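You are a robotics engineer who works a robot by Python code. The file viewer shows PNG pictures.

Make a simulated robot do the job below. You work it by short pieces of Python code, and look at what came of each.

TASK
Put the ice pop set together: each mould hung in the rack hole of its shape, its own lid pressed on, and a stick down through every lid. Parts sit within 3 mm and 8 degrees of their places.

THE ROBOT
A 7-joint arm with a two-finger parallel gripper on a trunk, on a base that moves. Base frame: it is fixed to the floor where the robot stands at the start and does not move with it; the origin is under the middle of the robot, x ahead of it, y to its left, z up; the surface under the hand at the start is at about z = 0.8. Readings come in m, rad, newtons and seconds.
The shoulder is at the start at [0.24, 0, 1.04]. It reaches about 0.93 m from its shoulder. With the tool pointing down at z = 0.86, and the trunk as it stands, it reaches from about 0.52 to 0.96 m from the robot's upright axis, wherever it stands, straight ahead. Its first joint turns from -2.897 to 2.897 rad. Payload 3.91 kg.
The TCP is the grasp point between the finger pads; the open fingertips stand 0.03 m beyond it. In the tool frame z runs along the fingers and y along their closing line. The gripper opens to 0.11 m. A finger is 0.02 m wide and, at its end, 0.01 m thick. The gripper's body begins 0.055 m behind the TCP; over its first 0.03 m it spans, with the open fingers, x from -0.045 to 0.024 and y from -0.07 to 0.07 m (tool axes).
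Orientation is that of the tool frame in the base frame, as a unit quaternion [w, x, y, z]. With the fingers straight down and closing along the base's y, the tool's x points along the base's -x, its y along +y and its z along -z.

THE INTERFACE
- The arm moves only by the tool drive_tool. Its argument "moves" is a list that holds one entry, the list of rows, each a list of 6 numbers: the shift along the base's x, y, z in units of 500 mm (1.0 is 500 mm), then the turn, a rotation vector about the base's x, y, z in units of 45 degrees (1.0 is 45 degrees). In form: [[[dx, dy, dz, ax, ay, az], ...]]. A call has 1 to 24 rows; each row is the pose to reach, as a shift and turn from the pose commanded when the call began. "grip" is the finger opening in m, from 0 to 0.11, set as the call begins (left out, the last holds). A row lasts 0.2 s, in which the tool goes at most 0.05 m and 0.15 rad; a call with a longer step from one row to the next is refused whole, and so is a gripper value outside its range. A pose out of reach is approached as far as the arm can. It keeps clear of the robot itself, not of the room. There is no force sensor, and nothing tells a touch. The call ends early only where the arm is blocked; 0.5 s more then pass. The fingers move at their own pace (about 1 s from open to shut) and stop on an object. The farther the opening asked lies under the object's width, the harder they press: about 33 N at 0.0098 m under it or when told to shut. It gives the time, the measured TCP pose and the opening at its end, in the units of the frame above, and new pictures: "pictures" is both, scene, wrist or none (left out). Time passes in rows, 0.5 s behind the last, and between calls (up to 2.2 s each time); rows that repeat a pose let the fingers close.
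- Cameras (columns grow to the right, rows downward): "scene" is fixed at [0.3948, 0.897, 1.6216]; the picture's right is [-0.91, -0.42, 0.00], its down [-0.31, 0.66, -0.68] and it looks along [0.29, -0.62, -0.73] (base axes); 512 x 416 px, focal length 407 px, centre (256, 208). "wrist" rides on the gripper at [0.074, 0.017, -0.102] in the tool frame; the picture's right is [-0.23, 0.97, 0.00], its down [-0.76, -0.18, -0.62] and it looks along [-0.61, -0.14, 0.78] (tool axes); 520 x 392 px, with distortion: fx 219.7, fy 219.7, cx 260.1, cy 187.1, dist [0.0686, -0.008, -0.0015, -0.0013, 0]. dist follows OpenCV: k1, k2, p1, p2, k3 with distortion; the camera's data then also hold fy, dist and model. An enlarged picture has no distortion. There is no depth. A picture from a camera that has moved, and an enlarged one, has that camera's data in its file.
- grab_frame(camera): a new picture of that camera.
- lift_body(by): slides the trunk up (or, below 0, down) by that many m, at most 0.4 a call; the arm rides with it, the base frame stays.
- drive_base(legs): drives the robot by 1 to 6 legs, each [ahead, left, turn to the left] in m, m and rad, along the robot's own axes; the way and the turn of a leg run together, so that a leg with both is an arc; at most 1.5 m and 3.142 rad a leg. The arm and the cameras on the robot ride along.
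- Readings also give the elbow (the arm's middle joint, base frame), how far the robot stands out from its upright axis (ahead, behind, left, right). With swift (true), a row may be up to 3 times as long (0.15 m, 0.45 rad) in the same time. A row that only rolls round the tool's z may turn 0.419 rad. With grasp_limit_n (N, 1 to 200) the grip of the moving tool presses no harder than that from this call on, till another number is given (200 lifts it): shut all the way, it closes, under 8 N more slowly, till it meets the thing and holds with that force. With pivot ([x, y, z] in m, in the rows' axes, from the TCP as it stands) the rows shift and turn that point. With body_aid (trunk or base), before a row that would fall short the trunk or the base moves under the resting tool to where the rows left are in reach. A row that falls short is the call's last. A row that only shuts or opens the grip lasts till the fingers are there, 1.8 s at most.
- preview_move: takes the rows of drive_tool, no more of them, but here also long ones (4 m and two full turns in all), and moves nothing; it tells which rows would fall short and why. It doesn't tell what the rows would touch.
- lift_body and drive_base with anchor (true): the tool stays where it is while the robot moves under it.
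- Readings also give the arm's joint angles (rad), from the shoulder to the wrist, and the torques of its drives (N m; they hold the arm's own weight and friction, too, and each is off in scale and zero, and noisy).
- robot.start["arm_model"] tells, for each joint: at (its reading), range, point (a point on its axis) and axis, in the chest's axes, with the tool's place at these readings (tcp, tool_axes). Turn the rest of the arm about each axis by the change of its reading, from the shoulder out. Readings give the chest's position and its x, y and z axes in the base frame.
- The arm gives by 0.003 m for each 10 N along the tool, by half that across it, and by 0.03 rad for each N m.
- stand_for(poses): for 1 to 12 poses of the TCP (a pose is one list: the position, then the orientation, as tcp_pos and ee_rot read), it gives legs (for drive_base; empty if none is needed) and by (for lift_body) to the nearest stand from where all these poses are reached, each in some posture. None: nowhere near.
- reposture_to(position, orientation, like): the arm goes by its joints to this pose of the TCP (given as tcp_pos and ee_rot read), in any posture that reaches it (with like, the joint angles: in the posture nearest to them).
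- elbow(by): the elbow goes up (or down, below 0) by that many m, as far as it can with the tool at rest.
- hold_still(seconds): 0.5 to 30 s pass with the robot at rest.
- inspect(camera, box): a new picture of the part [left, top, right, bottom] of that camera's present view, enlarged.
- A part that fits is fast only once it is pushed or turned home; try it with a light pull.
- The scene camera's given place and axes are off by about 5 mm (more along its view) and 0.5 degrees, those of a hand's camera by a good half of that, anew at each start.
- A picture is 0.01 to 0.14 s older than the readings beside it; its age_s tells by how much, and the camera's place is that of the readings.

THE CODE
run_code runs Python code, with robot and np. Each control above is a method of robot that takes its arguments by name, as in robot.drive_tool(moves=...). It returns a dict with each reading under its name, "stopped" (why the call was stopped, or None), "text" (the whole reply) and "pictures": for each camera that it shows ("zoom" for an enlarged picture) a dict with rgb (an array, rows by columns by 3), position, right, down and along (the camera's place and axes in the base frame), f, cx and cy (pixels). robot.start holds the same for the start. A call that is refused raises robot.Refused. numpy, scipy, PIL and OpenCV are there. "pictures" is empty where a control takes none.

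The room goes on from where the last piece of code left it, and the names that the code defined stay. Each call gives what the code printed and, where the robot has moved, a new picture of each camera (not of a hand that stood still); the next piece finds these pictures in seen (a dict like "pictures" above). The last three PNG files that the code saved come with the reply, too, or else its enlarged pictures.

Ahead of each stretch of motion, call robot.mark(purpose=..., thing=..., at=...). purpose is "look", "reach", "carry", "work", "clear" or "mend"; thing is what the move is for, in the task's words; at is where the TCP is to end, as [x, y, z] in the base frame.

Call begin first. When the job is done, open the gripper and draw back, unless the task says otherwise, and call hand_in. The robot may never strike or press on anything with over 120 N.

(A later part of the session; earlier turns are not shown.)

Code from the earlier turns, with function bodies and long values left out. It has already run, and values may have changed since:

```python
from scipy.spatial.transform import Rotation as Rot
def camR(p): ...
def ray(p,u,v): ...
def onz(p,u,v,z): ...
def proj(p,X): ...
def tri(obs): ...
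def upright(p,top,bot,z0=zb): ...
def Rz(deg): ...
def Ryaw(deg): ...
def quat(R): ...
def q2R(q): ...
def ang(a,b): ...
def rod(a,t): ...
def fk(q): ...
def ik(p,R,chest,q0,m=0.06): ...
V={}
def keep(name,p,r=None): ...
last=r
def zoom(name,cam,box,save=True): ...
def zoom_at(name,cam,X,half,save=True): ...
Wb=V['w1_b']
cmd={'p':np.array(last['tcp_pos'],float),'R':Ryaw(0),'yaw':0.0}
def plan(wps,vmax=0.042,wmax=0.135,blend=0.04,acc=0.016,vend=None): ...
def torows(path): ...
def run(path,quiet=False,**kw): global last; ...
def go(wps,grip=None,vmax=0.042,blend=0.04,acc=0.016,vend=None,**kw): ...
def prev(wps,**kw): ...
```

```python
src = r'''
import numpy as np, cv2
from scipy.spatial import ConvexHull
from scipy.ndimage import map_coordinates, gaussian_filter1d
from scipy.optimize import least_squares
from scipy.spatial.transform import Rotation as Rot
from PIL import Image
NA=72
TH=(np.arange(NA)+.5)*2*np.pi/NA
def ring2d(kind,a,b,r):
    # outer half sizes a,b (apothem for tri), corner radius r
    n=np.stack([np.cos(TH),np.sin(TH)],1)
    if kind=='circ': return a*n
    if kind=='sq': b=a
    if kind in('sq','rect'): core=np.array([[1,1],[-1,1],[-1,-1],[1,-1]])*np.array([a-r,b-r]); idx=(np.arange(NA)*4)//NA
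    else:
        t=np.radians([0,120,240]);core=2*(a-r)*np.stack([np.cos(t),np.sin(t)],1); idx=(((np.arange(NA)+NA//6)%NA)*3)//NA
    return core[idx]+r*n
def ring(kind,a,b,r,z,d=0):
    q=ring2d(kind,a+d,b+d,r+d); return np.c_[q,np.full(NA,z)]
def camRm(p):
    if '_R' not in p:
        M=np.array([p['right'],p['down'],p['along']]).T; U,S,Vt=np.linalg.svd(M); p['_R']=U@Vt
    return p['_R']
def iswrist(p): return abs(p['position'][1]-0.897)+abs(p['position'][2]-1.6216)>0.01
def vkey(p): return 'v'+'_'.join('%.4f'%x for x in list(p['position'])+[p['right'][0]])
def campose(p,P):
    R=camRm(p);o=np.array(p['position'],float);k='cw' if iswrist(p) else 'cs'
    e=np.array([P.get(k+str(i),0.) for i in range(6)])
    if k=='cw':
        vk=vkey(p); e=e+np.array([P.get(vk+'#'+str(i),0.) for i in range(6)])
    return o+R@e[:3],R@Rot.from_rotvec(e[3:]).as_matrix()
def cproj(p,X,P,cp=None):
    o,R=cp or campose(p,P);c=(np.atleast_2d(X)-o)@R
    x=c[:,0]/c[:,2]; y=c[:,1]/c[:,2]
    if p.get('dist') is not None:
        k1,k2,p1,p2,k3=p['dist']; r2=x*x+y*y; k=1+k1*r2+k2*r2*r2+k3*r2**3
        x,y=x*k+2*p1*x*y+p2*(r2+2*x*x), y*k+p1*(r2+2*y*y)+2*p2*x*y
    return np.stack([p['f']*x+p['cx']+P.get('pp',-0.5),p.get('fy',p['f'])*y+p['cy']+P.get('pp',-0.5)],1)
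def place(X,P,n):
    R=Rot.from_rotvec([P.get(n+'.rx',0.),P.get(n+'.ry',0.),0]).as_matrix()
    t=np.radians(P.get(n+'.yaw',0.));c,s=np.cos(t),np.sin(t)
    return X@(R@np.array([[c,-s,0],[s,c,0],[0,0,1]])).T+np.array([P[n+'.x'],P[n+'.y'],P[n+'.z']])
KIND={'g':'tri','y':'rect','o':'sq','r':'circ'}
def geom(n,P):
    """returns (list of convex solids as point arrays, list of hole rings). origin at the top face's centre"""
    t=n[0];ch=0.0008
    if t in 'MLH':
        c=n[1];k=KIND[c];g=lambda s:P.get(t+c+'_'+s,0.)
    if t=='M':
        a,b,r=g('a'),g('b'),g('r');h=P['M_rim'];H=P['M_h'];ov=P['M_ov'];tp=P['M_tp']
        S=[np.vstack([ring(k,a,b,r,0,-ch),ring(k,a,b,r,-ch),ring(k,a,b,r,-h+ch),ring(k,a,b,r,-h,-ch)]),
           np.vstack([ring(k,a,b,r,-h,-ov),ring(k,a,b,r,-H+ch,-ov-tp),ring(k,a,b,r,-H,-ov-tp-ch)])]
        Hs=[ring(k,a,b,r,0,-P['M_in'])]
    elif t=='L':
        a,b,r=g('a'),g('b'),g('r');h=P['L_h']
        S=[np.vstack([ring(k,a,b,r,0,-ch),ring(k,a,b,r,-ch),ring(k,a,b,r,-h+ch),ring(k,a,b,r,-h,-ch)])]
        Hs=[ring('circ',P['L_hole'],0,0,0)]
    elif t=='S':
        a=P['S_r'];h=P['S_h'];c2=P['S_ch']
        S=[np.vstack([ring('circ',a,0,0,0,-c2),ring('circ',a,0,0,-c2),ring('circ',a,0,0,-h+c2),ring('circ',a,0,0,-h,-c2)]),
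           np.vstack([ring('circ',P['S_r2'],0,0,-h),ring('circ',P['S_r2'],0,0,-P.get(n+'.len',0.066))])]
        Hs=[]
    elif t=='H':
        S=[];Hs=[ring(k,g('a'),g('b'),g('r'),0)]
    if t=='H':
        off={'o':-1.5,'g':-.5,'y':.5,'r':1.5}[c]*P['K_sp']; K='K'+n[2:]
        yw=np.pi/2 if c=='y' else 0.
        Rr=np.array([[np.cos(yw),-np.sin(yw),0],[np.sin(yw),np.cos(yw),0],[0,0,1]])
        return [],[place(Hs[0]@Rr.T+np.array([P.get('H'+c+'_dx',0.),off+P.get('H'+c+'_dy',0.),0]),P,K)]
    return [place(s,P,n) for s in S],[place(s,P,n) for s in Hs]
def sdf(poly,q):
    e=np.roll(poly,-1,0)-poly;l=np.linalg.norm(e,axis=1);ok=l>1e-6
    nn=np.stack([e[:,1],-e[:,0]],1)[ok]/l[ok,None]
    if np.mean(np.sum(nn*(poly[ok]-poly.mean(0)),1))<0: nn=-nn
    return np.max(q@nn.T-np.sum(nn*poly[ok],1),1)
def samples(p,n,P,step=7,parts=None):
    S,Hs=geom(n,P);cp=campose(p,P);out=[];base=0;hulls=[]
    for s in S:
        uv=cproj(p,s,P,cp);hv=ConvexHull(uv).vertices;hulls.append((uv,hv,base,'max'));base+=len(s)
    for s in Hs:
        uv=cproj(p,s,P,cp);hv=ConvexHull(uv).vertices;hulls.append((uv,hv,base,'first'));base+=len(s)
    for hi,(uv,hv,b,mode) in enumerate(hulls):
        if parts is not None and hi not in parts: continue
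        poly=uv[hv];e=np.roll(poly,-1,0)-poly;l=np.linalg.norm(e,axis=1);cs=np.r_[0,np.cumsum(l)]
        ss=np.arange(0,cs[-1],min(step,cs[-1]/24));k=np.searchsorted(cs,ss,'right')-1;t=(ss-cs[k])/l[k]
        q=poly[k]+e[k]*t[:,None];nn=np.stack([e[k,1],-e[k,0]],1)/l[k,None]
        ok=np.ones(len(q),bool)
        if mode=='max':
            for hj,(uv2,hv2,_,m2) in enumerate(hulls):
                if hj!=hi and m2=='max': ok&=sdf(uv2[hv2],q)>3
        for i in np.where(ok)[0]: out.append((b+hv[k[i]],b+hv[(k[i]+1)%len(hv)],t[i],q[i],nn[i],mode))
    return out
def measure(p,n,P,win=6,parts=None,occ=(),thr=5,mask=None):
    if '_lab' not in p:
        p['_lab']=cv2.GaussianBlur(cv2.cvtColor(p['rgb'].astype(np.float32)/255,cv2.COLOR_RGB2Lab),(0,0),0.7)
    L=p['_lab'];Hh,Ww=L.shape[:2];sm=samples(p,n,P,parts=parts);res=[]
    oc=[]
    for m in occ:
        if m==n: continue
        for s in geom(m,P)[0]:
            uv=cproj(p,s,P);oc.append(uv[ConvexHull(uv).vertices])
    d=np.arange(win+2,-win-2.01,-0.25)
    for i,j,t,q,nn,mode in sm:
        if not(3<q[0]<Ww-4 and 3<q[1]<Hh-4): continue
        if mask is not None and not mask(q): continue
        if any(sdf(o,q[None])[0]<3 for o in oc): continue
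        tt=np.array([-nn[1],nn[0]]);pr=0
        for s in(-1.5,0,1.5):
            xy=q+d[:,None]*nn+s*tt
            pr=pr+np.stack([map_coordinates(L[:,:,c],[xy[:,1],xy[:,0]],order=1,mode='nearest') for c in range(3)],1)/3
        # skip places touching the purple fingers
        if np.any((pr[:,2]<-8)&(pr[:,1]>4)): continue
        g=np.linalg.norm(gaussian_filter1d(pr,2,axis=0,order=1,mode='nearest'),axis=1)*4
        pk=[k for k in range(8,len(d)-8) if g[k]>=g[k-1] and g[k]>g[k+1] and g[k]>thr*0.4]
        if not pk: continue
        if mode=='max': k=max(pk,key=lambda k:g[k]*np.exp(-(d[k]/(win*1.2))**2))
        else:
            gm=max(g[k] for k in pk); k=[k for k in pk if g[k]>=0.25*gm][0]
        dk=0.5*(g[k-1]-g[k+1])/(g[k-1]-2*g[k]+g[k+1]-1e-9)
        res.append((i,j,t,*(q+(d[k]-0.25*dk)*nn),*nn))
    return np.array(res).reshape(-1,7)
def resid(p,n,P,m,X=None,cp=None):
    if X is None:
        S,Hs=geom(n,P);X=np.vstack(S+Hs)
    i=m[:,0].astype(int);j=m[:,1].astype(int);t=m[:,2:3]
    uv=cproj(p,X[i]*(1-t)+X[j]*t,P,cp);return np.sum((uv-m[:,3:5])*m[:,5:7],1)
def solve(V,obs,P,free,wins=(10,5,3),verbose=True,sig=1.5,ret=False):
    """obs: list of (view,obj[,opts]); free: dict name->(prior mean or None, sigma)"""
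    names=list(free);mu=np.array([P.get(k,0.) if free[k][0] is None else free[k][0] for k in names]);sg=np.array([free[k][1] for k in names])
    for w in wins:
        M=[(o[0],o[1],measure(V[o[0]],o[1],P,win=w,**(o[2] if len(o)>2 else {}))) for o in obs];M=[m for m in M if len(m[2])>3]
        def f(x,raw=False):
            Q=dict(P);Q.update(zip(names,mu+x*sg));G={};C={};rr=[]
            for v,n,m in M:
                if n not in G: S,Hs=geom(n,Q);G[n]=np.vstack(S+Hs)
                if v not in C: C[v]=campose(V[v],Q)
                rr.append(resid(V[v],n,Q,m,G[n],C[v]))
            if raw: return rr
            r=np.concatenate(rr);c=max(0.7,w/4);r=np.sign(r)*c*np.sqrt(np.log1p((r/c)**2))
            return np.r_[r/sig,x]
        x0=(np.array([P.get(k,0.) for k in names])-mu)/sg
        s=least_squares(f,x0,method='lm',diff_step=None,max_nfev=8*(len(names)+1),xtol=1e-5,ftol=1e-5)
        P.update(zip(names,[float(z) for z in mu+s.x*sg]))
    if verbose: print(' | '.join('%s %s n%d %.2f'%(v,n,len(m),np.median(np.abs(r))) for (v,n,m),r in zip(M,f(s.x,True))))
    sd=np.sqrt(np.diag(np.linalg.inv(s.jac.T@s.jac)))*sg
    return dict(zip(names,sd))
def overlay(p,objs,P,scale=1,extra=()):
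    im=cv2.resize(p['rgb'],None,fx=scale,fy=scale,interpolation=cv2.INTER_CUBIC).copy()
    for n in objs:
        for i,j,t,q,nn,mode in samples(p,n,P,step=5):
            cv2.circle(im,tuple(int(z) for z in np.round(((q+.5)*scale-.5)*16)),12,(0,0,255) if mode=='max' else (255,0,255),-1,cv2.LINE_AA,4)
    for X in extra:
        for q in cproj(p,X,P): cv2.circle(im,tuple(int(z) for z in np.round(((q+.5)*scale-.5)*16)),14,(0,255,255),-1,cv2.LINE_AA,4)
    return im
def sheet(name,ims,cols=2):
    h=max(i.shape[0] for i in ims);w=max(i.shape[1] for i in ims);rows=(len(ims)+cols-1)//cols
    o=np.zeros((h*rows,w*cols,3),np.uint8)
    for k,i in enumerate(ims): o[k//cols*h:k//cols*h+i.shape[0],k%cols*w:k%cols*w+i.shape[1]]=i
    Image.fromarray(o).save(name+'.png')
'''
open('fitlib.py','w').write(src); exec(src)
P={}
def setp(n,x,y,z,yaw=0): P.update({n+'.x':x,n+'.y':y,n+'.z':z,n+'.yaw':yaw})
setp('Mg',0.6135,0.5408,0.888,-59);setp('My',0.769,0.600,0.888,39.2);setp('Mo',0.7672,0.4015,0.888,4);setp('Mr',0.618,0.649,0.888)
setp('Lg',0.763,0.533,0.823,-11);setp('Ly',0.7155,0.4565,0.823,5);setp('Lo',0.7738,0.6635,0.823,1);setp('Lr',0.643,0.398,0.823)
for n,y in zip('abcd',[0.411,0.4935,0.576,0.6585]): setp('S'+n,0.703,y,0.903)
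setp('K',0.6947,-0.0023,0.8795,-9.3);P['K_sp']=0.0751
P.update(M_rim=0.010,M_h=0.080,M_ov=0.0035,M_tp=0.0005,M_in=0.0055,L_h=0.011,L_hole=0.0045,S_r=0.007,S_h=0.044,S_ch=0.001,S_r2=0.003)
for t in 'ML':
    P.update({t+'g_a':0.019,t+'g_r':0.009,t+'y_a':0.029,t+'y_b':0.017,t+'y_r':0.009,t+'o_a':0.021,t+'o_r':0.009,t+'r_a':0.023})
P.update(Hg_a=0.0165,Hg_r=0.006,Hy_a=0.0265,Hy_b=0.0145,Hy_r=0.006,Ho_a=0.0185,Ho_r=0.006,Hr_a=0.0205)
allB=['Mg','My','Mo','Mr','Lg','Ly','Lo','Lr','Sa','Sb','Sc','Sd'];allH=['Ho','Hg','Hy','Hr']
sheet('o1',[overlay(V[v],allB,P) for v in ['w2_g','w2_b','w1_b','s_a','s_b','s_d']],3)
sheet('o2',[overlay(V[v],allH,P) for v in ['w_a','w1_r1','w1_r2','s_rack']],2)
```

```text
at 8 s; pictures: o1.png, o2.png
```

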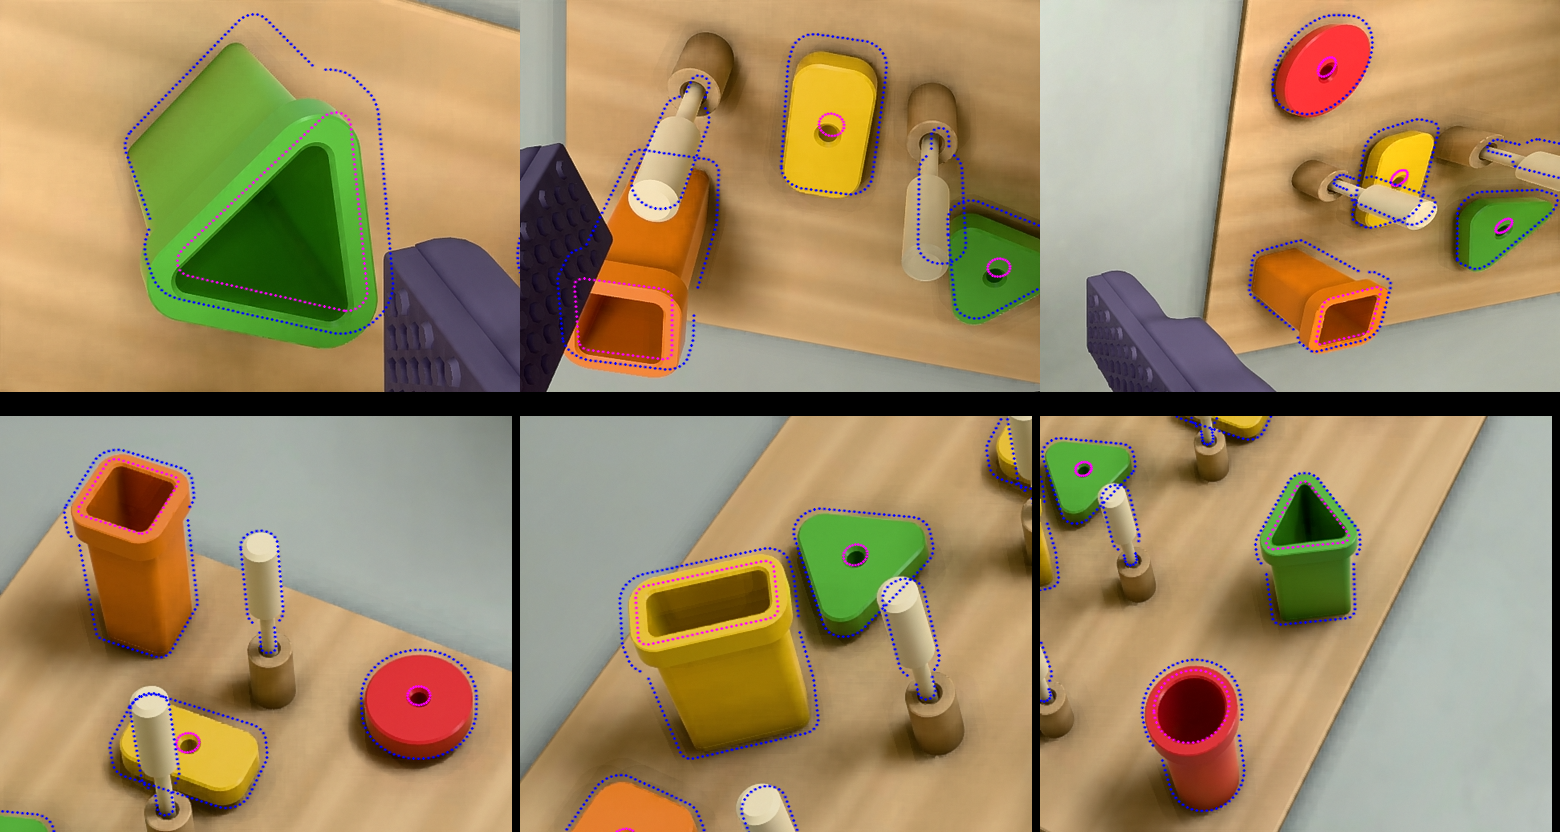

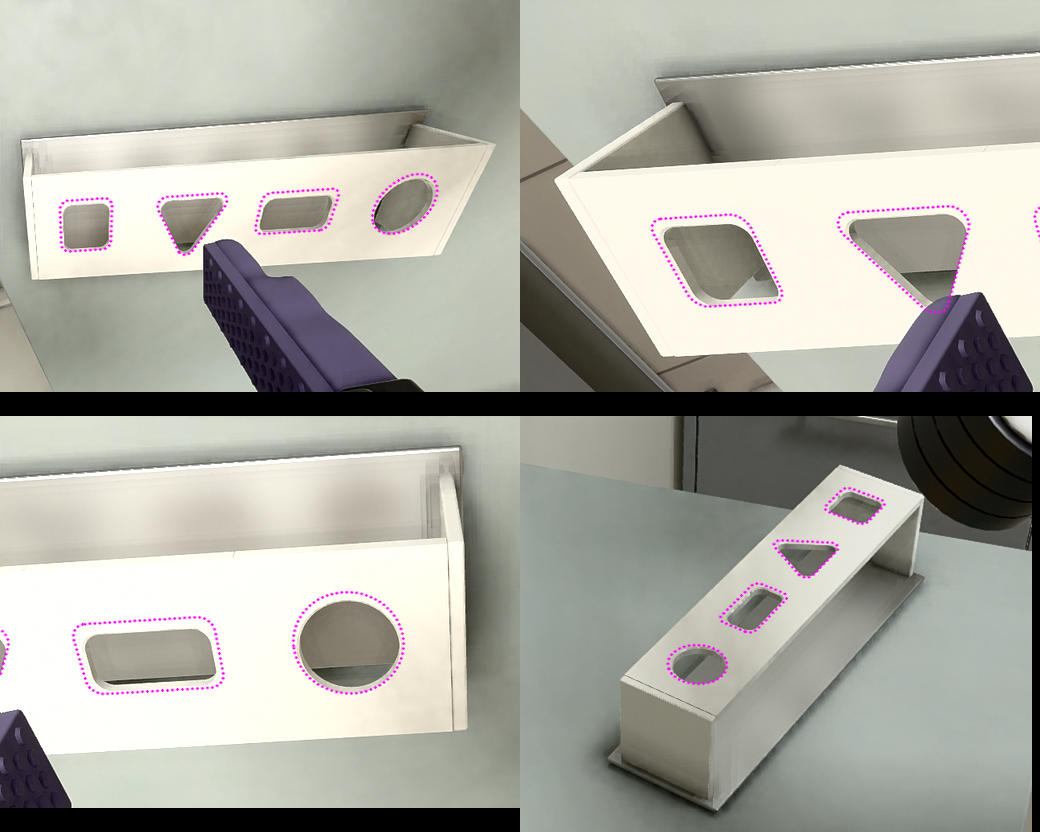

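```python
import time
for t in 'ML':
    P.update({t+'g_a':0.0175,t+'g_r':0.009,t+'y_a':0.026,t+'y_b':0.015,t+'y_r':0.009,t+'o_a':0.0185,t+'o_r':0.008,t+'r_a':0.0215})
P.update(Hg_a=0.0145,Hg_r=0.006,Hy_a=0.0235,Hy_b=0.012,Hy_r=0.006,Ho_a=0.016,Ho_r=0.006,Hr_a=0.0185,S_r=0.0062,S_h=0.042,L_hole=0.004)
P['cw4']=0.0;P['cw3']=0.0
P['Mg.x']+=0.002;P['Mg.y']-=0.001
oc={'occ':allB}
obs0=[('w2_g','Mg',oc),('s_d','Mg',oc),('s_d','Mr',oc),('s_c','Mr',oc),('w2_c','Mr',oc),('s_b','My',oc),('s_a','Mo',oc),('w1_b','Mo',oc),('w2_b','Mo',oc),
 ('s_a','Lr',oc),('w1_b','Lr',oc),('w2_a','Lr',oc),('s_e','Ly',oc),('w1_b','Ly',oc),('w2_b','Ly',oc),('s_b','Lg',oc),('w1_b','Lg',oc),('w2_e','Lg',oc),('s_c','Lo',oc),
 ('s_a','Sa'),('w1_b','Sa'),('w2_b','Sa'),('s_e','Sb'),('w2_b','Sb'),('s_b','Sc'),('w2_e','Sc'),('s_c','Sd')]
obs0+=[(v,h) for v in('w_a','s_rack') for h in allH]+[('w1_r1','Ho'),('w1_r1','Hg'),('w1_r2','Hy'),('w1_r2','Hr')]
def fpose(n,yaw=True,s=0.01,z=True):
    d={n+'.x':(None,s),n+'.y':(None,s)}
    if z: d[n+'.z']=(None,0.005)
    if yaw and n[-1]!='r' and n[0]!='S': d[n+'.yaw']=(None,10)
    return d
def fcam(scene=True):
    d={}
    for i in range(6):
        d['cw%d'%i]=(0,0.003 if i<3 else 0.005)
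        if scene: d['cs%d'%i]=(0,0.005 if i<3 else 0.009)
    return d
def fviews(obs,st=0.0004,sr=0.0007):
    d={}
    for o in obs:
        p=V[o[0]]
        if iswrist(p):
            for i in range(6): d[vkey(p)+'#%d'%i]=(0,st if i<3 else sr)
    return d
shape=[k for k in P if '_' in k and k[0] in 'MLHSK' and k not in('S_ch',)]
fshape=lambda:{k:(None,0.003) for k in shape}
free=fcam()
for n in allB+['K']: free.update(fpose(n))
t0=time.time()
sd=solve(V,obs0,P,free,wins=(14,))
print(time.time()-t0)
free.update(fshape());free.update(fviews(obs0))
sd=solve(V,obs0,P,free,wins=(8,))
print(time.time()-t0)
def show(keys,sd=None): print('; '.join('%s %.4f%s'%(k,P.get(k,0),'±%.4f'%sd[k] if sd and k in sd else '') for k in keys))
show([k for k in free if k[0]!='v'],sd)
sheet('o1',[overlay(V[v],allB,P) for v in ['w2_g','w2_b','w1_b','s_a','s_b','s_d']],3)
sheet('o2',[overlay(V[v],allH,P) for v in ['w_a','w1_r1','w1_r2','s_rack']],2)
```

```text
w2_g Mg n191 2.01 | s_d Mg n84 1.33 | s_d Mr n83 1.18 | s_c Mr n99 1.20 | w2_c Mr n101 5.19 | s_b My n134 1.55 | s_a Mo n105 1.91 | w1_b Mo n75 1.53 | w2_b Mo n94 3.37 | s_a Lr n73 0.88 | w1_b Lr n66 0.44 | w2_a Lr n85 1.57 | s_e Ly n67 0.81 | w1_b Ly n50 0.59 | w2_b Ly n82 1.10 | s_b Lg n75 1.41 | w1_b Lg n60 0.64 | w2_e Lg n67 1.30 | s_c Lo n70 0.88 | s_a Sa n43 1.09 | w1_b Sa n39 1.66 | w2_b Sa n43 2.09 | s_e Sb n43 1.48 | w2_b Sb n30 1.89 | s_b Sc n40 1.80 | w2_e Sc n34 1.14 | s_c Sd n36 1.76 | w_a Ho n24 0.78 | w_a Hg n24 1.15 | w_a Hy n28 0.57 | w_a Hr n25 0.78 | s_rack Ho n24 0.86 | s_rack Hg n24 0.19 | s_rack Hy n24 0.48 | s_rack Hr n24 1.29 | w1_r1 Ho n45 1.65 | w1_r1 Hg n43 1.52 | w1_r2 Hy n49 1.18 | w1_r2 Hr n43 0.41
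7.1297314167022705
w2_g Mg n205 0.69 | s_d Mg n85 0.38 | s_d Mr n85 0.26 | s_c Mr n102 0.31 | w2_c Mr n129 0.59 | s_b My n135 0.36 | s_a Mo n106 0.23 | w1_b Mo n76 0.27 | w2_b Mo n94 0.77 | s_a Lr n73 0.31 | w1_b Lr n66 0.23 | w2_a Lr n106 0.17 | s_e Ly n67 0.22 | w1_b Ly n48 0.22 | w2_b Ly n83 0.11 | s_b Lg n74 0.31 | w1_b Lg n60 0.14 | w2_e Lg n72 0.25 | s_c Lo n72 0.22 | s_a Sa n43 0.46 | w1_b Sa n39 0.80 | w2_b Sa n48 0.97 | s_e Sb n44 0.40 | w2_b Sb n41 1.11 | s_b Sc n41 1.73 | w2_e Sc n45 0.46 | s_c Sd n37 0.92 | w_a Ho n24 0.18 | w_a Hg n25 0.13 | w_a Hy n28 0.34 | w_a Hr n25 0.41 | s_rack Ho n24 0.25 | s_rack Hg n24 0.19 | s_rack Hy n24 0.16 | s_rack Hr n24 0.41 | w1_r1 Ho n44 0.30 | w1_r1 Hg n43 0.17 | w1_r2 Hy n49 0.38 | w1_r2 Hr n43 0.27
18.929340362548828
cw0 0.0016±0.0015; cs0 0.0019±0.0018; cw1 -0.0033±0.0015; cs1 0.0004±0.0017; cw2 0.0004±0.0013; cs2 0.0027±0.0022; cw3 0.0010±0.0012; cs3 0.0008±0.0011; cw4 -0.0022±0.0013; cs4 -0.0020±0.0013; cw5 -0.0006±0.0013; cs5 0.0036±0.0014; Mg.x 0.6142±0.0016; Mg.y 0.5390±0.0015; Mg.z 0.8887±0.0013; Mg.yaw -57.7804±0.1943; My.x 0.7704±0.0023; My.y 0.5974±0.0021; My.z 0.8862±0.0031; My.yaw 39.5797±0.4255; Mo.x 0.7666±0.0018; Mo.y 0.4009±0.0017; Mo.z 0.8883±0.0013; Mo.yaw 1.5543±0.5210; Mr.x 0.6180±0.0017; Mr.y 0.6494±0.0016; Mr.z 0.8888±0.0013; Lg.x 0.7637±0.0018; Lg.y 0.5322±0.0017; Lg.z 0.8226±0.0014; Lg.yaw -11.5335±0.3826; Ly.x 0.7157±0.0017; Ly.y 0.4559±0.0016; Ly.z 0.8227±0.0014; Ly.yaw 2.1363±0.3540; Lo.x 0.7672±0.0029; Lo.y 0.6666±0.0023; Lo.z 0.8387±0.0048; Lo.yaw 1.4336±0.9753; Lr.x 0.6434±0.0016; Lr.y 0.3981±0.0015; Lr.z 0.8231±0.0014; Sa.x 0.7027±0.0017; Sa.y 0.4108±0.0016; Sa.z 0.9031±0.0013; Sb.x 0.7047±0.0017; Sb.y 0.4904±0.0016; Sb.z 0.9030±0.0014; Sc.x 0.7051±0.0017; Sc.y 0.5746±0.0017; Sc.z 0.9027±0.0014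; Sd.x 0.7009±0.0026; Sd.y 0.6598±0.0023; Sd.z 0.9122±0.0044; K.x 0.6932±0.0017; K.y -0.0010±0.0016; K.z 0.8789±0.0014; K.yaw -9.2688±0.1005; K_sp 0.0747±0.0001; M_rim 0.0114±0.0004; M_h 0.0831±0.0003; M_ov 0.0037±0.0001; M_tp 0.0017±0.0002; M_in 0.0054±0.0001; L_h 0.0119±0.0002; L_hole 0.0047±0.0000; S_r 0.0069±0.0000; S_h 0.0380±0.0005; S_r2 0.0033±0.0001; Mg_a 0.0183±0.0001; Mg_r 0.0095±0.0001; My_a 0.0265±0.0002; My_b 0.0146±0.0001; My_r 0.0091±0.0005; Mo_a 0.0196±0.0001; Mo_r 0.0099±0.0003; Mr_a 0.0216±0.0001; Lg_a 0.0181±0.0001; Lg_r 0.0093±0.0002; Ly_a 0.0265±0.0001; Ly_b 0.0147±0.0001; Ly_r 0.0098±0.0004; Lo_a 0.0191±0.0002; Lo_r 0.0093±0.0007; Lr_a 0.0216±0.0001; Hg_a 0.0152±0.0001; Hg_r 0.0063±0.0003; Hy_a 0.0236±0.0002; Hy_b 0.0115±0.0001; Hy_r 0.0066±0.0006; Ho_a 0.0166±0.0001; Ho_r 0.0065±0.0007; Hr_a 0.0187±0.0001
at 8 s; pictures: o1.png, o2.png
```

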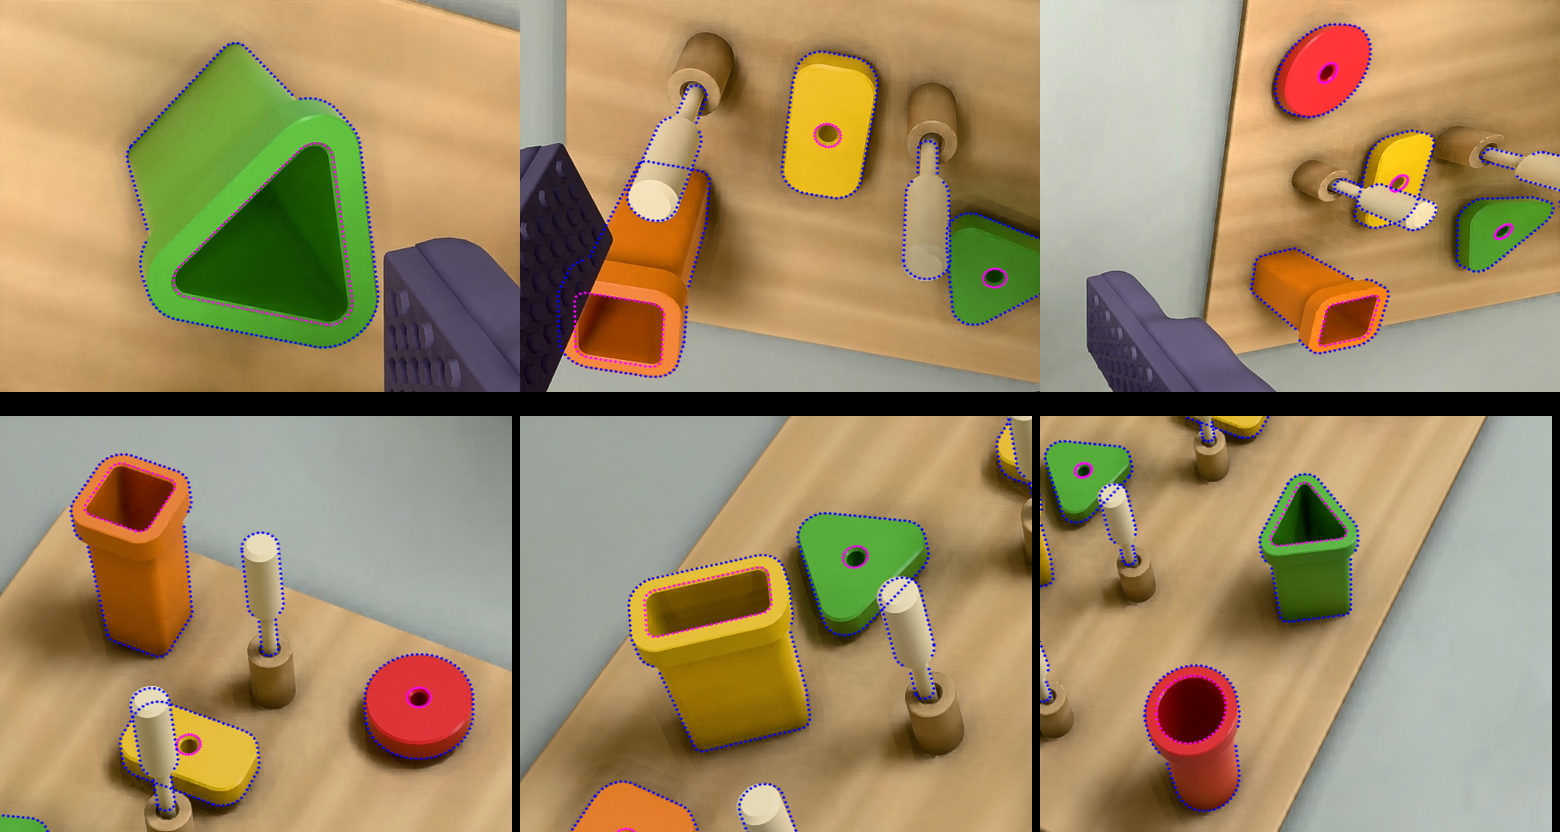

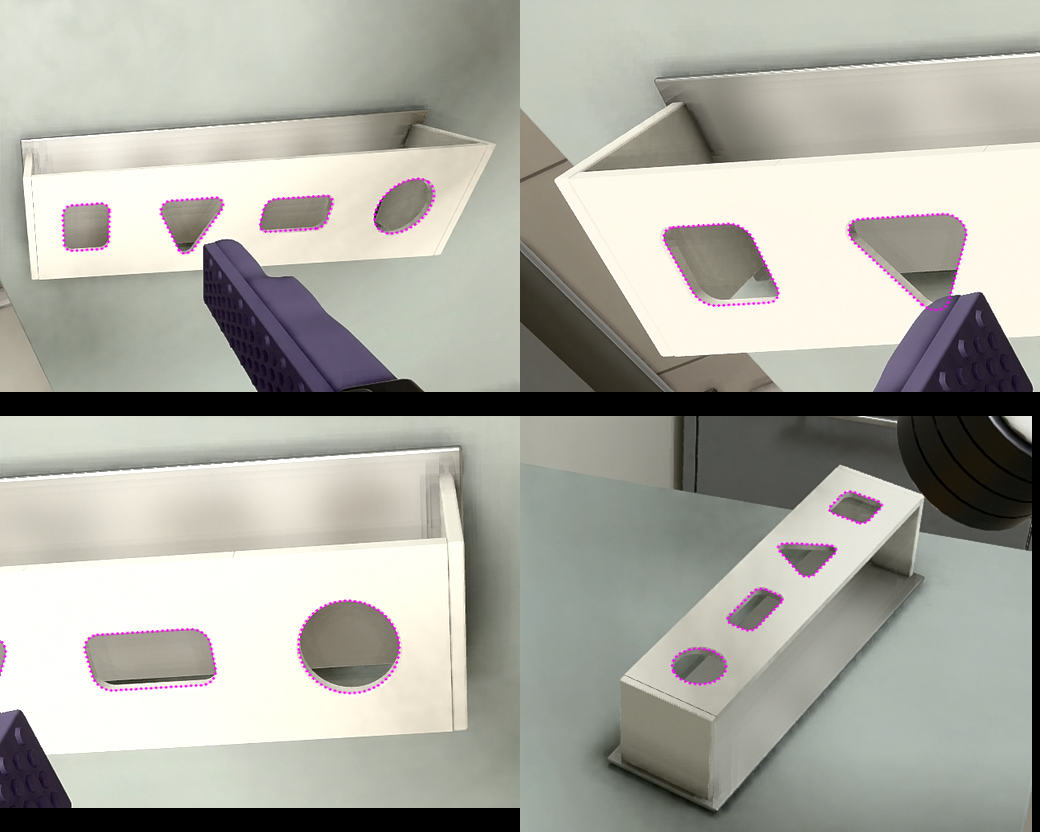

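```python
cmd['tilt']=np.zeros(2)
def RR(yaw,tilt): return Rot.from_rotvec([tilt[0],tilt[1],0],degrees=True).as_matrix()@Ryaw(yaw)
def torows(path):
    Rc=RR(cmd['yaw'],cmd['tilt'])
    return [[float(x) for x in np.r_[(p-cmd['p'])/0.5,Rot.from_matrix(RR(y,t)@Rc.T).as_rotvec(degrees=True)/45.]] for p,y,t in path]
def withtilt(path,tilt,frac=1.0):
    t1=cmd['tilt'] if tilt is None else np.array(tilt,float); n=len(path)
    return [(p,y,cmd['tilt']+(t1-cmd['tilt'])*min(1,(i+1)/(n*frac))) for i,(p,y) in enumerate(path)]
def run(path,quiet=False,**kw):
    global last
    while path:
        part,path=path[:24],path[24:]
        r=robot.drive_tool(moves=[torows(part)],**kw); last=r
        cmd['p']=np.array(part[-1][0]);cmd['yaw']=part[-1][1];cmd['tilt']=np.array(part[-1][2])
        if r['stopped']: print('STOPPED',r['text']);break
    Rm=q2R(r['ee_rot']); e=Rot.from_matrix(Rm@Ryaw(cmd['yaw']).T).as_rotvec(degrees=True)
    if not quiet: print('t',r['clock'],'cmd',cmd['p'],round(cmd['yaw'],1),cmd['tilt'],'err mm',np.round((np.array(r['tcp_pos'])-cmd['p'])*1e3,1),'rot',np.round(e,2),'w',r['gripper_width'],'\n  q',r['joint angles'],'chest z',r['chest position'][2],'tau',r['joint torques'])
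    return r
def go(wps,grip=None,vmax=0.042,blend=0.04,acc=0.016,vend=None,tilt=None,tfrac=1.0,**kw):
    if grip is not None: kw['grip']=grip
    return run(withtilt(plan(wps,vmax=vmax,blend=blend,acc=acc,vend=vend),tilt,tfrac),**kw)
def prev(wps,**kw):
    p=withtilt(plan(wps,**kw),None); n=len(p)
    if len(p)>24: p=[p[int(i)] for i in np.linspace(0,len(p)-1,24)]
    return n,robot.preview_move(moves=[torows(p)])['text']
def grip(w,**kw): return run([(cmd['p'].copy(),cmd['yaw'],cmd['tilt'].copy())],grip=w,**kw)
def pos(n): return np.array([P[n+'.x'],P[n+'.y'],P[n+'.z']])
def u(deg): return np.array([np.cos(np.radians(deg)),np.sin(np.radians(deg)),0])
G=pos('Mg')+0.0044*u(P['Mg.yaw']); yg=P['Mg.yaw']+90
robot.mark(purpose='reach',thing='green triangular mould',at=[G[0],G[1],0.909])
r=go([((G[0],G[1],0.975),yg),((G[0],G[1],0.932),yg)],grip=0.072)
p=zoom_at('w3_g','wrist',pos('Mg')-[0,0,0.025],80)
sheet('o1',[overlay(p,['Mg'],P,2)],1)
```

```text
t 9.1 cmd [0.6166 0.5352 0.932 ] 32.2 [0. 0.] err mm [-0.6  1.3 -1.1] rot [-0.14  0.08  0.05] w 0.072 
  q [-1.585, 1.545, 1.557, 1.976, 1.587, 1.593, 2.185] chest z 1.1371 tau [0.02, 15.8, -9.68, 0.33, 0.02, -0.14, 0.06]
at 9 s; pictures: scene, wrist, w3_g.png, o1.png
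```

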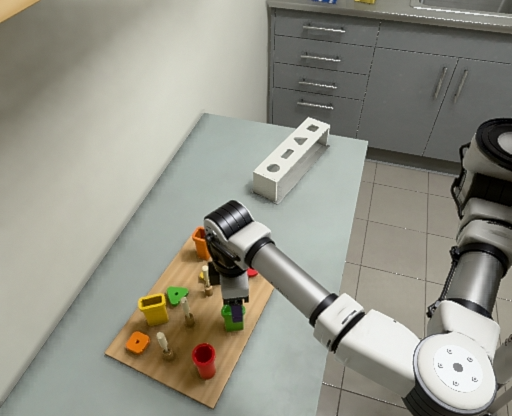

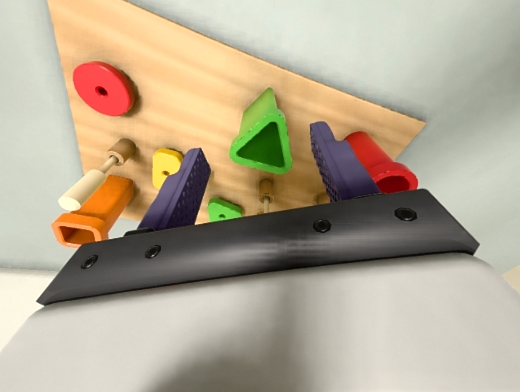

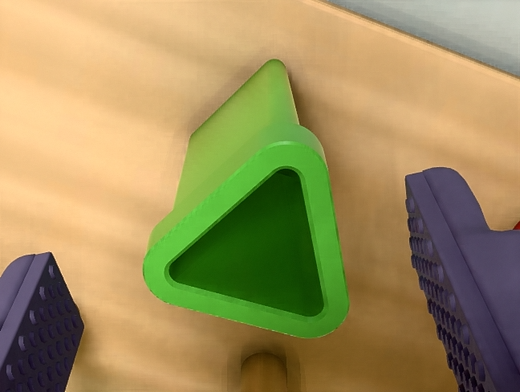

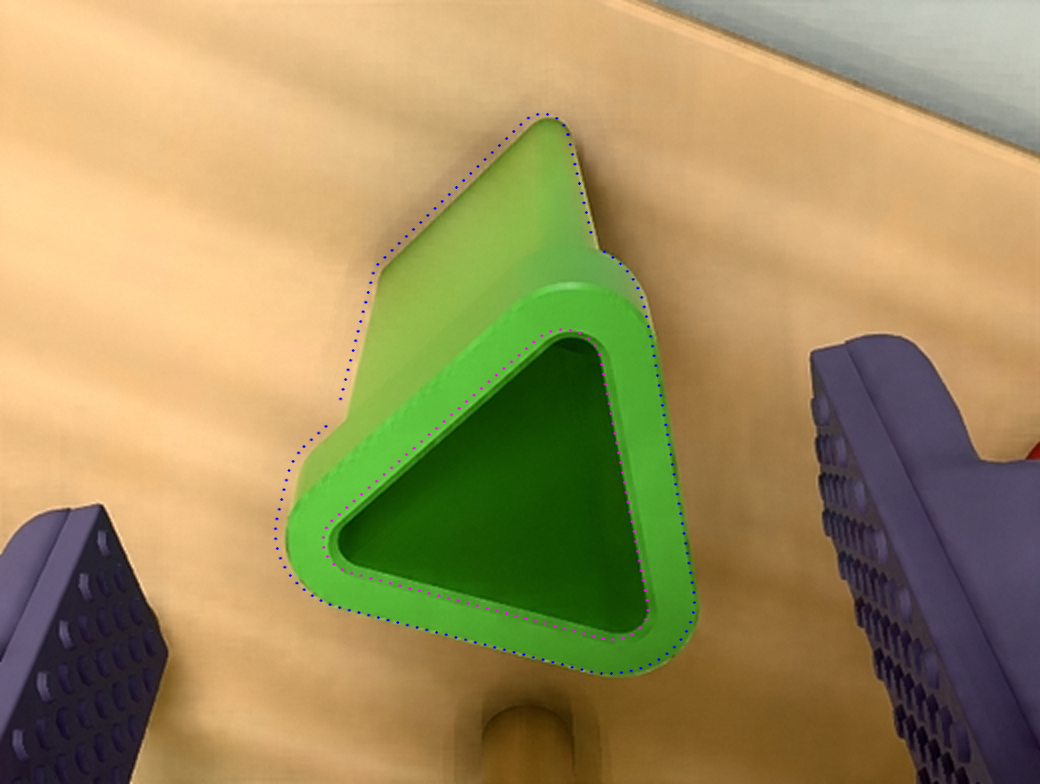

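```python
zoom('w3_l','wrist',[55,45,165,128],False);zoom('w3_o','wrist',[40,130,200,250],False)
zoom('w3_fl','wrist',[160,130,247,195],False);zoom('w3_fr','wrist',[280,110,367,175],False)
obs0+=[('w3_g','Mg'),('w3_l','Lr'),('w3_o','Mo',oc),('w3_o','Sa')]
P['Lo.z']=0.823;P['Lo.x']=0.7738;P['Lo.y']=0.6635;P['Sd.z']=0.903;P['Sd.x']=0.704;P['Sd.y']=0.6585;P['My.z']=0.8885;P['My.x']=0.7695;P['My.y']=0.598
def allfree(obs,objs):
    free=fcam()
    for n in objs:
        free.update(fpose(n))
        if n[0]=='S': free.update({n+'.rx':(0,0.03),n+'.ry':(0,0.03)})
    for n in('Lo','Sd','My'): 
        if n in objs: free.pop(n+'.z')
    free.update(fshape());free.update(fviews(obs));return free
free=allfree(obs0,allB+['K'])
sd=solve(V,obs0,P,free,wins=(7,4))
show([k for k in free if k[0]!='v'],sd)
def toolpts(p,X): return p['tcp']+np.atleast_2d(X)@p['R'].T
ims=[]
for v in('w3_fl','w3_fr'):
    p=V[v];w=p['w']/2
    ims.append(overlay(p,[],P,extra=[toolpts(p,[[sx*0.01,sy*w,z] for sx in(-1,1) for sy in(-1,1) for z in np.arange(0.03,0,-0.005)])]))
sheet('o1',ims,2)
```

```text
w2_g Mg n193 0.14 | s_d Mg n88 0.27 | s_d Mr n85 0.24 | s_c Mr n101 0.18 | w2_c Mr n127 0.22 | s_b My n134 0.22 | s_a Mo n109 0.12 | w1_b Mo n78 0.15 | w2_b Mo n92 0.34 | s_a Lr n72 0.19 | w1_b Lr n67 0.15 | w2_a Lr n104 0.16 | s_e Ly n62 0.11 | w1_b Ly n47 0.16 | w2_b Ly n79 0.10 | s_b Lg n74 0.21 | w1_b Lg n64 0.08 | w2_e Lg n72 0.20 | s_c Lo n71 0.20 | s_a Sa n43 0.21 | w1_b Sa n40 0.26 | w2_b Sa n48 0.12 | s_e Sb n44 0.13 | w2_b Sb n49 0.10 | s_b Sc n41 0.15 | w2_e Sc n54 0.11 | s_c Sd n37 0.26 | w_a Ho n24 0.20 | w_a Hg n27 0.10 | w_a Hy n27 0.24 | w_a Hr n26 0.38 | s_rack Ho n24 0.26 | s_rack Hg n24 0.21 | s_rack Hy n24 0.11 | s_rack Hr n24 0.22 | w1_r1 Ho n45 0.10 | w1_r1 Hg n44 0.10 | w1_r2 Hy n48 0.12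 | w1_r2 Hr n44 0.14 | w3_g Mg n164 0.19 | w3_l Lr n136 0.28 | w3_o Mo n104 0.19 | w3_o Sa n71 0.13
cw0 0.0013±0.0014; cs0 0.0004±0.0017; cw1 -0.0021±0.0014; cs1 0.0004±0.0015; cw2 0.0003±0.0012; cs2 -0.0009±0.0020; cw3 -0.0013±0.0011; cs3 0.0014±0.0009; cw4 -0.0022±0.0012; cs4 -0.0023±0.0013; cw5 -0.0001±0.0013; cs5 0.0045±0.0013; Mg.x 0.6163±0.0015; Mg.y 0.5400±0.0015; Mg.z 0.8887±0.0013; Mg.yaw -57.8593±0.1502; My.x 0.7722±0.0018; My.y 0.5995±0.0018; My.yaw 39.6570±0.4304; Mo.x 0.7692±0.0016; Mo.y 0.4013±0.0016; Mo.z 0.8884±0.0013; Mo.yaw 1.9847±0.4123; Mr.x 0.6201±0.0015; Mr.y 0.6510±0.0015; Mr.z 0.8887±0.0013; Lg.x 0.7664±0.0017; Lg.y 0.5332±0.0016; Lg.z 0.8222±0.0013; Lg.yaw -11.5922±0.3827; Ly.x 0.7182±0.0016; Ly.y 0.4566±0.0016; Ly.z 0.8224±0.0013; Ly.yaw 2.1128±0.3524; Lo.x 0.7773±0.0018; Lo.y 0.6638±0.0018; Lo.yaw 1.2978±1.0315; Lr.x 0.6455±0.0015; Lr.y 0.3986±0.0015; Lr.z 0.8225±0.0013; Sa.x 0.7047±0.0016; Sa.y 0.4117±0.0015; Sa.z 0.9033±0.0013; Sa.rx -0.0190±0.0027; Sa.ry -0.0113±0.0038; Sb.x 0.7076±0.0016; Sb.y 0.4907±0.0016; Sb.z 0.9033±0.0013; Sb.rx 0.0176±0.0035; Sb.ry 0.0174±0.0050; Sc.x 0.7083±0.0016; Sc.y 0.5761±0.0016; Sc.z 0.9032±0.0013; Sc.rx -0.0112±0.0035; Sc.ry 0.0263±0.0043; Sd.x 0.7082±0.0017; Sd.y 0.6586±0.0017; Sd.rx -0.0065±0.0129; Sd.ry 0.0255±0.0173; K.x 0.6951±0.0015; K.y -0.0016±0.0016; K.z 0.8793±0.0014; K.yaw -9.2985±0.0981; K_sp 0.0748±0.0001; M_rim 0.0124±0.0002; M_h 0.0837±0.0003; M_ov 0.0038±0.0001; M_tp 0.0017±0.0002; M_in 0.0051±0.0000; L_h 0.0118±0.0001; L_hole 0.0049±0.0000; S_r 0.0070±0.0000; S_h 0.0392±0.0003; S_r2 0.0030±0.0001; Mg_a 0.0182±0.0001; Mg_r 0.0093±0.0001; My_a 0.0266±0.0001; My_b 0.0146±0.0001; My_r 0.0096±0.0005; Mo_a 0.0196±0.0001; Mo_r 0.0098±0.0003; Mr_a 0.0216±0.0001; Lg_a 0.0182±0.0001; Lg_r 0.0093±0.0002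; Ly_a 0.0267±0.0002; Ly_b 0.0147±0.0001; Ly_r 0.0098±0.0004; Lo_a 0.0196±0.0001; Lo_r 0.0097±0.0007; Lr_a 0.0217±0.0001; Hg_a 0.0152±0.0001; Hg_r 0.0063±0.0003; Hy_a 0.0237±0.0002; Hy_b 0.0118±0.0001; Hy_r 0.0069±0.0006; Ho_a 0.0167±0.0001; Ho_r 0.0069±0.0007; Hr_a 0.0187±0.0001
at 9 s; pictures: o1.png
```

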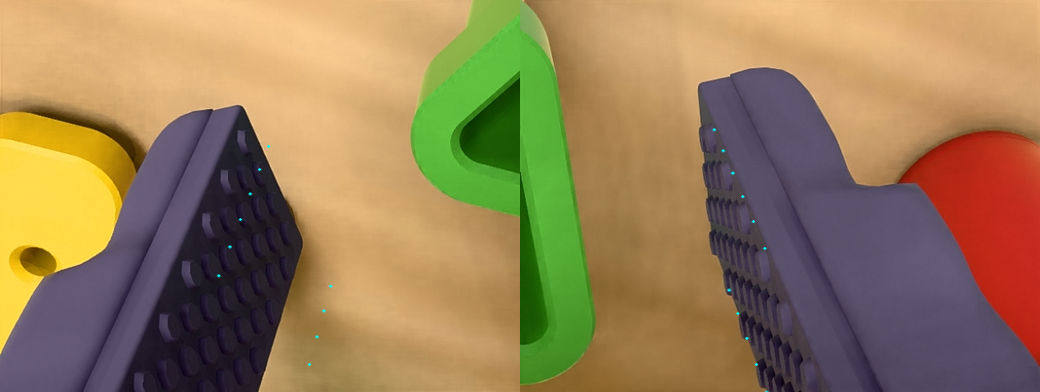

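```python
def cray(p,uu,vv):
    o,R=campose(p,P);d=R@np.array([(uu+.5-p['cx'])/p['f'],(vv+.5-p['cy'])/p['f'],1]);return o,d/np.linalg.norm(d)
def tray(p,uu,vv):
    o,d=cray(p,uu,vv);return p['R'].T@(o-p['tcp']),p['R'].T@d
for yy in(0.036,0.037,0.038):
  for v,uv,s in[('w3_fl',(240,105),-1),('w3_fl',(302,243),-1),('w3_fr',(179,82),1),('w3_fr',(191,250),1)]:
    o,d=tray(V[v],*uv);print(yy,v,o+d*(s*yy-o[1])/d[1])
print(tray(V['w3_fl'],240,105)[0])
# same corner seen at two openings gives depth
zoom('w3_ff','wrist',[150,100,400,240])
for v,uv in[('w2_b',(42,144)),('w2_b',(93,241)),('w2_g',(384,253)),('w1_b',(47,278)),('w_a',(204,245)),('w_a',(203,303))]:
    o,d=tray(V[v],*uv);print(v,o,d, o+d*(np.sign(d[1])*0.056-o[1])/d[1])
```

```text
0.036 w3_fl [ 0.0167 -0.036   0.0274]
0.036 w3_fl [-0.0018 -0.036   0.0274]
0.036 w3_fr [0.0119 0.036  0.038 ]
0.036 w3_fr [-0.0118  0.036   0.0421]
0.037 w3_fl [ 0.0156 -0.037   0.0298]
0.037 w3_fl [-0.0032 -0.037   0.0298]
0.037 w3_fr [0.0084 0.037  0.0457]
0.037 w3_fr [-0.0166  0.037   0.0499]
0.038 w3_fl [ 0.0145 -0.038   0.0322]
0.038 w3_fl [-0.0047 -0.038   0.0322]
0.038 w3_fr [0.0049 0.038  0.0533]
0.038 w3_fr [-0.0214  0.038   0.0578]
[ 0.0757  0.0178 -0.1012]
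w2_b [ 0.0759  0.0177 -0.0995] [-0.3744 -0.4542  0.8084] [ 0.0152 -0.056   0.0316]
w2_b [ 0.0759  0.0177 -0.0995] [-0.4683 -0.4341  0.7696] [-0.0036 -0.056   0.0311]
w2_g [ 0.0759  0.0177 -0.0995] [-0.4091  0.2368  0.8812] [0.0097 0.056  0.0432]
w1_b [ 0.0754  0.0174 -0.0999] [-0.4077  0.2391  0.8813] [0.0096 0.056  0.0423]
w_a [ 0.0749  0.0188 -0.1005] [-0.408   0.2409  0.8807] [0.0119 0.056  0.0356]
w_a [ 0.0749  0.0188 -0.1005] [-0.5101  0.2245  0.8303] [-0.0097  0.056   0.0372]
at 9 s; pictures: w3_ff.png
```

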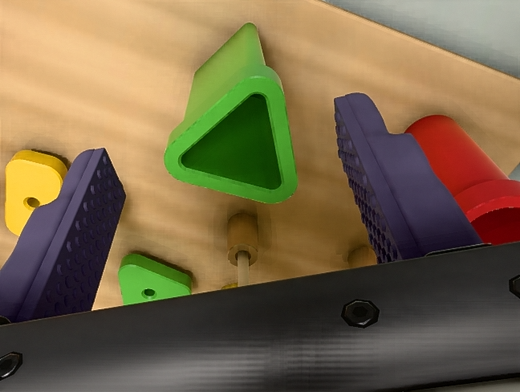

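```python
p=V['w3_fl'];o,Rc=campose(p,P)
ot=p['R'].T@(o-p['tcp'])
Ft=ot+0.1346*np.array([-(0.461+0.608)/2,-0.145,1.0])
Fc=Rc.T@(p['tcp']+p['R']@Ft-o)     # fingertip centre in the camera frame
print(Ft,Fc)
def tip(p): o,R=campose(p,P);return o+R@Fc
print('tip now',tip(V['w3_g']),'mould',pos('Mg'))
print({k:round(v,5) for k,v in P.items() if k[0]=='v'})
T=pos('Mg')+0.0044*u(P['Mg.yaw'])-[0,0,0.0092]
d=T-tip(V['w3_g']);print(d)
tgt=cmd['p']+d
robot.mark(purpose='reach',thing='green triangular mould',at=list(map(float,tgt)))
go([(cmd['p']+[d[0],d[1],-0.008],cmd['yaw']),(tgt,cmd['yaw'])],pictures='none') if False else go([(tgt,cmd['yaw'])])
grip(0.0,grasp_limit_n=25)
p=zoom('w4_g','wrist',[180,85,340,205]);zoom_at('s4','scene',pos('Mg'),43)
```

```text
[ 0.0038 -0.0017  0.0334] [-0.0023 -0.0257  0.1517]
tip now [0.6137 0.533  0.8975] mould [0.6163 0.54   0.8887]
{'v0.5446_0.4512_1.1322_-0.2368#0': 0.00037, 'v0.5446_0.4512_1.1322_-0.2368#1': -0.00035, 'v0.5446_0.4512_1.1322_-0.2368#2': 0.00067, 'v0.5446_0.4512_1.1322_-0.2368#3': -0.0, 'v0.5446_0.4512_1.1322_-0.2368#4': 0.00024, 'v0.5446_0.4512_1.1322_-0.2368#5': 2e-05, 'v0.5594_0.1602_1.2090_0.2260#0': -0.00037, 'v0.5594_0.1602_1.2090_0.2260#1': 0.00018, 'v0.5594_0.1602_1.2090_0.2260#2': -4e-05, 'v0.5594_0.1602_1.2090_0.2260#3': -0.0001, 'v0.5594_0.1602_1.2090_0.2260#4': -0.00033, 'v0.5594_0.1602_1.2090_0.2260#5': 0.00012, 'v0.5592_-0.1199_1.2083_0.2257#0': 0.00027, 'v0.5592_-0.1199_1.2083_0.2257#1': 0.0001, 'v0.5592_-0.1199_1.2083_0.2257#2': -0.00022, 'v0.5592_-0.1199_1.2083_0.2257#3': -1e-05, 'v0.5592_-0.1199_1.2083_0.2257#4': 0.00042, 'v0.5592_-0.1199_1.2083_0.2257#5': 0.00016, 'v0.5445_0.5109_1.0335_-0.3285#0': -0.00025, 'v0.5445_0.5109_1.0335_-0.3285#1': 4e-05, 'v0.5445_0.5109_1.0335_-0.3285#2': -0.0004, 'v0.5445_0.5109_1.0335_-0.3285#3':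 9e-05, 'v0.5445_0.5109_1.0335_-0.3285#4': -0.00037, 'v0.5445_0.5109_1.0335_-0.3285#5': -0.0003}
[ 0.005   0.0033 -0.018 ]
t 9.9 cmd [0.6216 0.5385 0.914 ] 32.2 [0. 0.] err mm [-0.5 -0.2 -0.4] rot [-0.14  0.08  0.05] w 0.072 
  q [-1.571, 1.525, 1.592, 1.953, 1.618, 1.569, 2.196] chest z 1.1371 tau [-0.96, 16.16, -10.44, 0.96, 0.0, -0.08, -0.04]
t 11.5 cmd [0.6216 0.5385 0.914 ] 32.2 [0. 0.] err mm [-0.5 -0.  -0.4] rot [-0.14  0.08  0.05] w 0.0441 
  q [-1.573, 1.525, 1.592, 1.953, 1.618, 1.569, 2.196] chest z 1.1371 tau [-0.56, 15.79, -9.99, 0.78, 0.01, -0.09, 0.05]
at 12 s; pictures: scene, wrist, w4_g.png, s4.png
```

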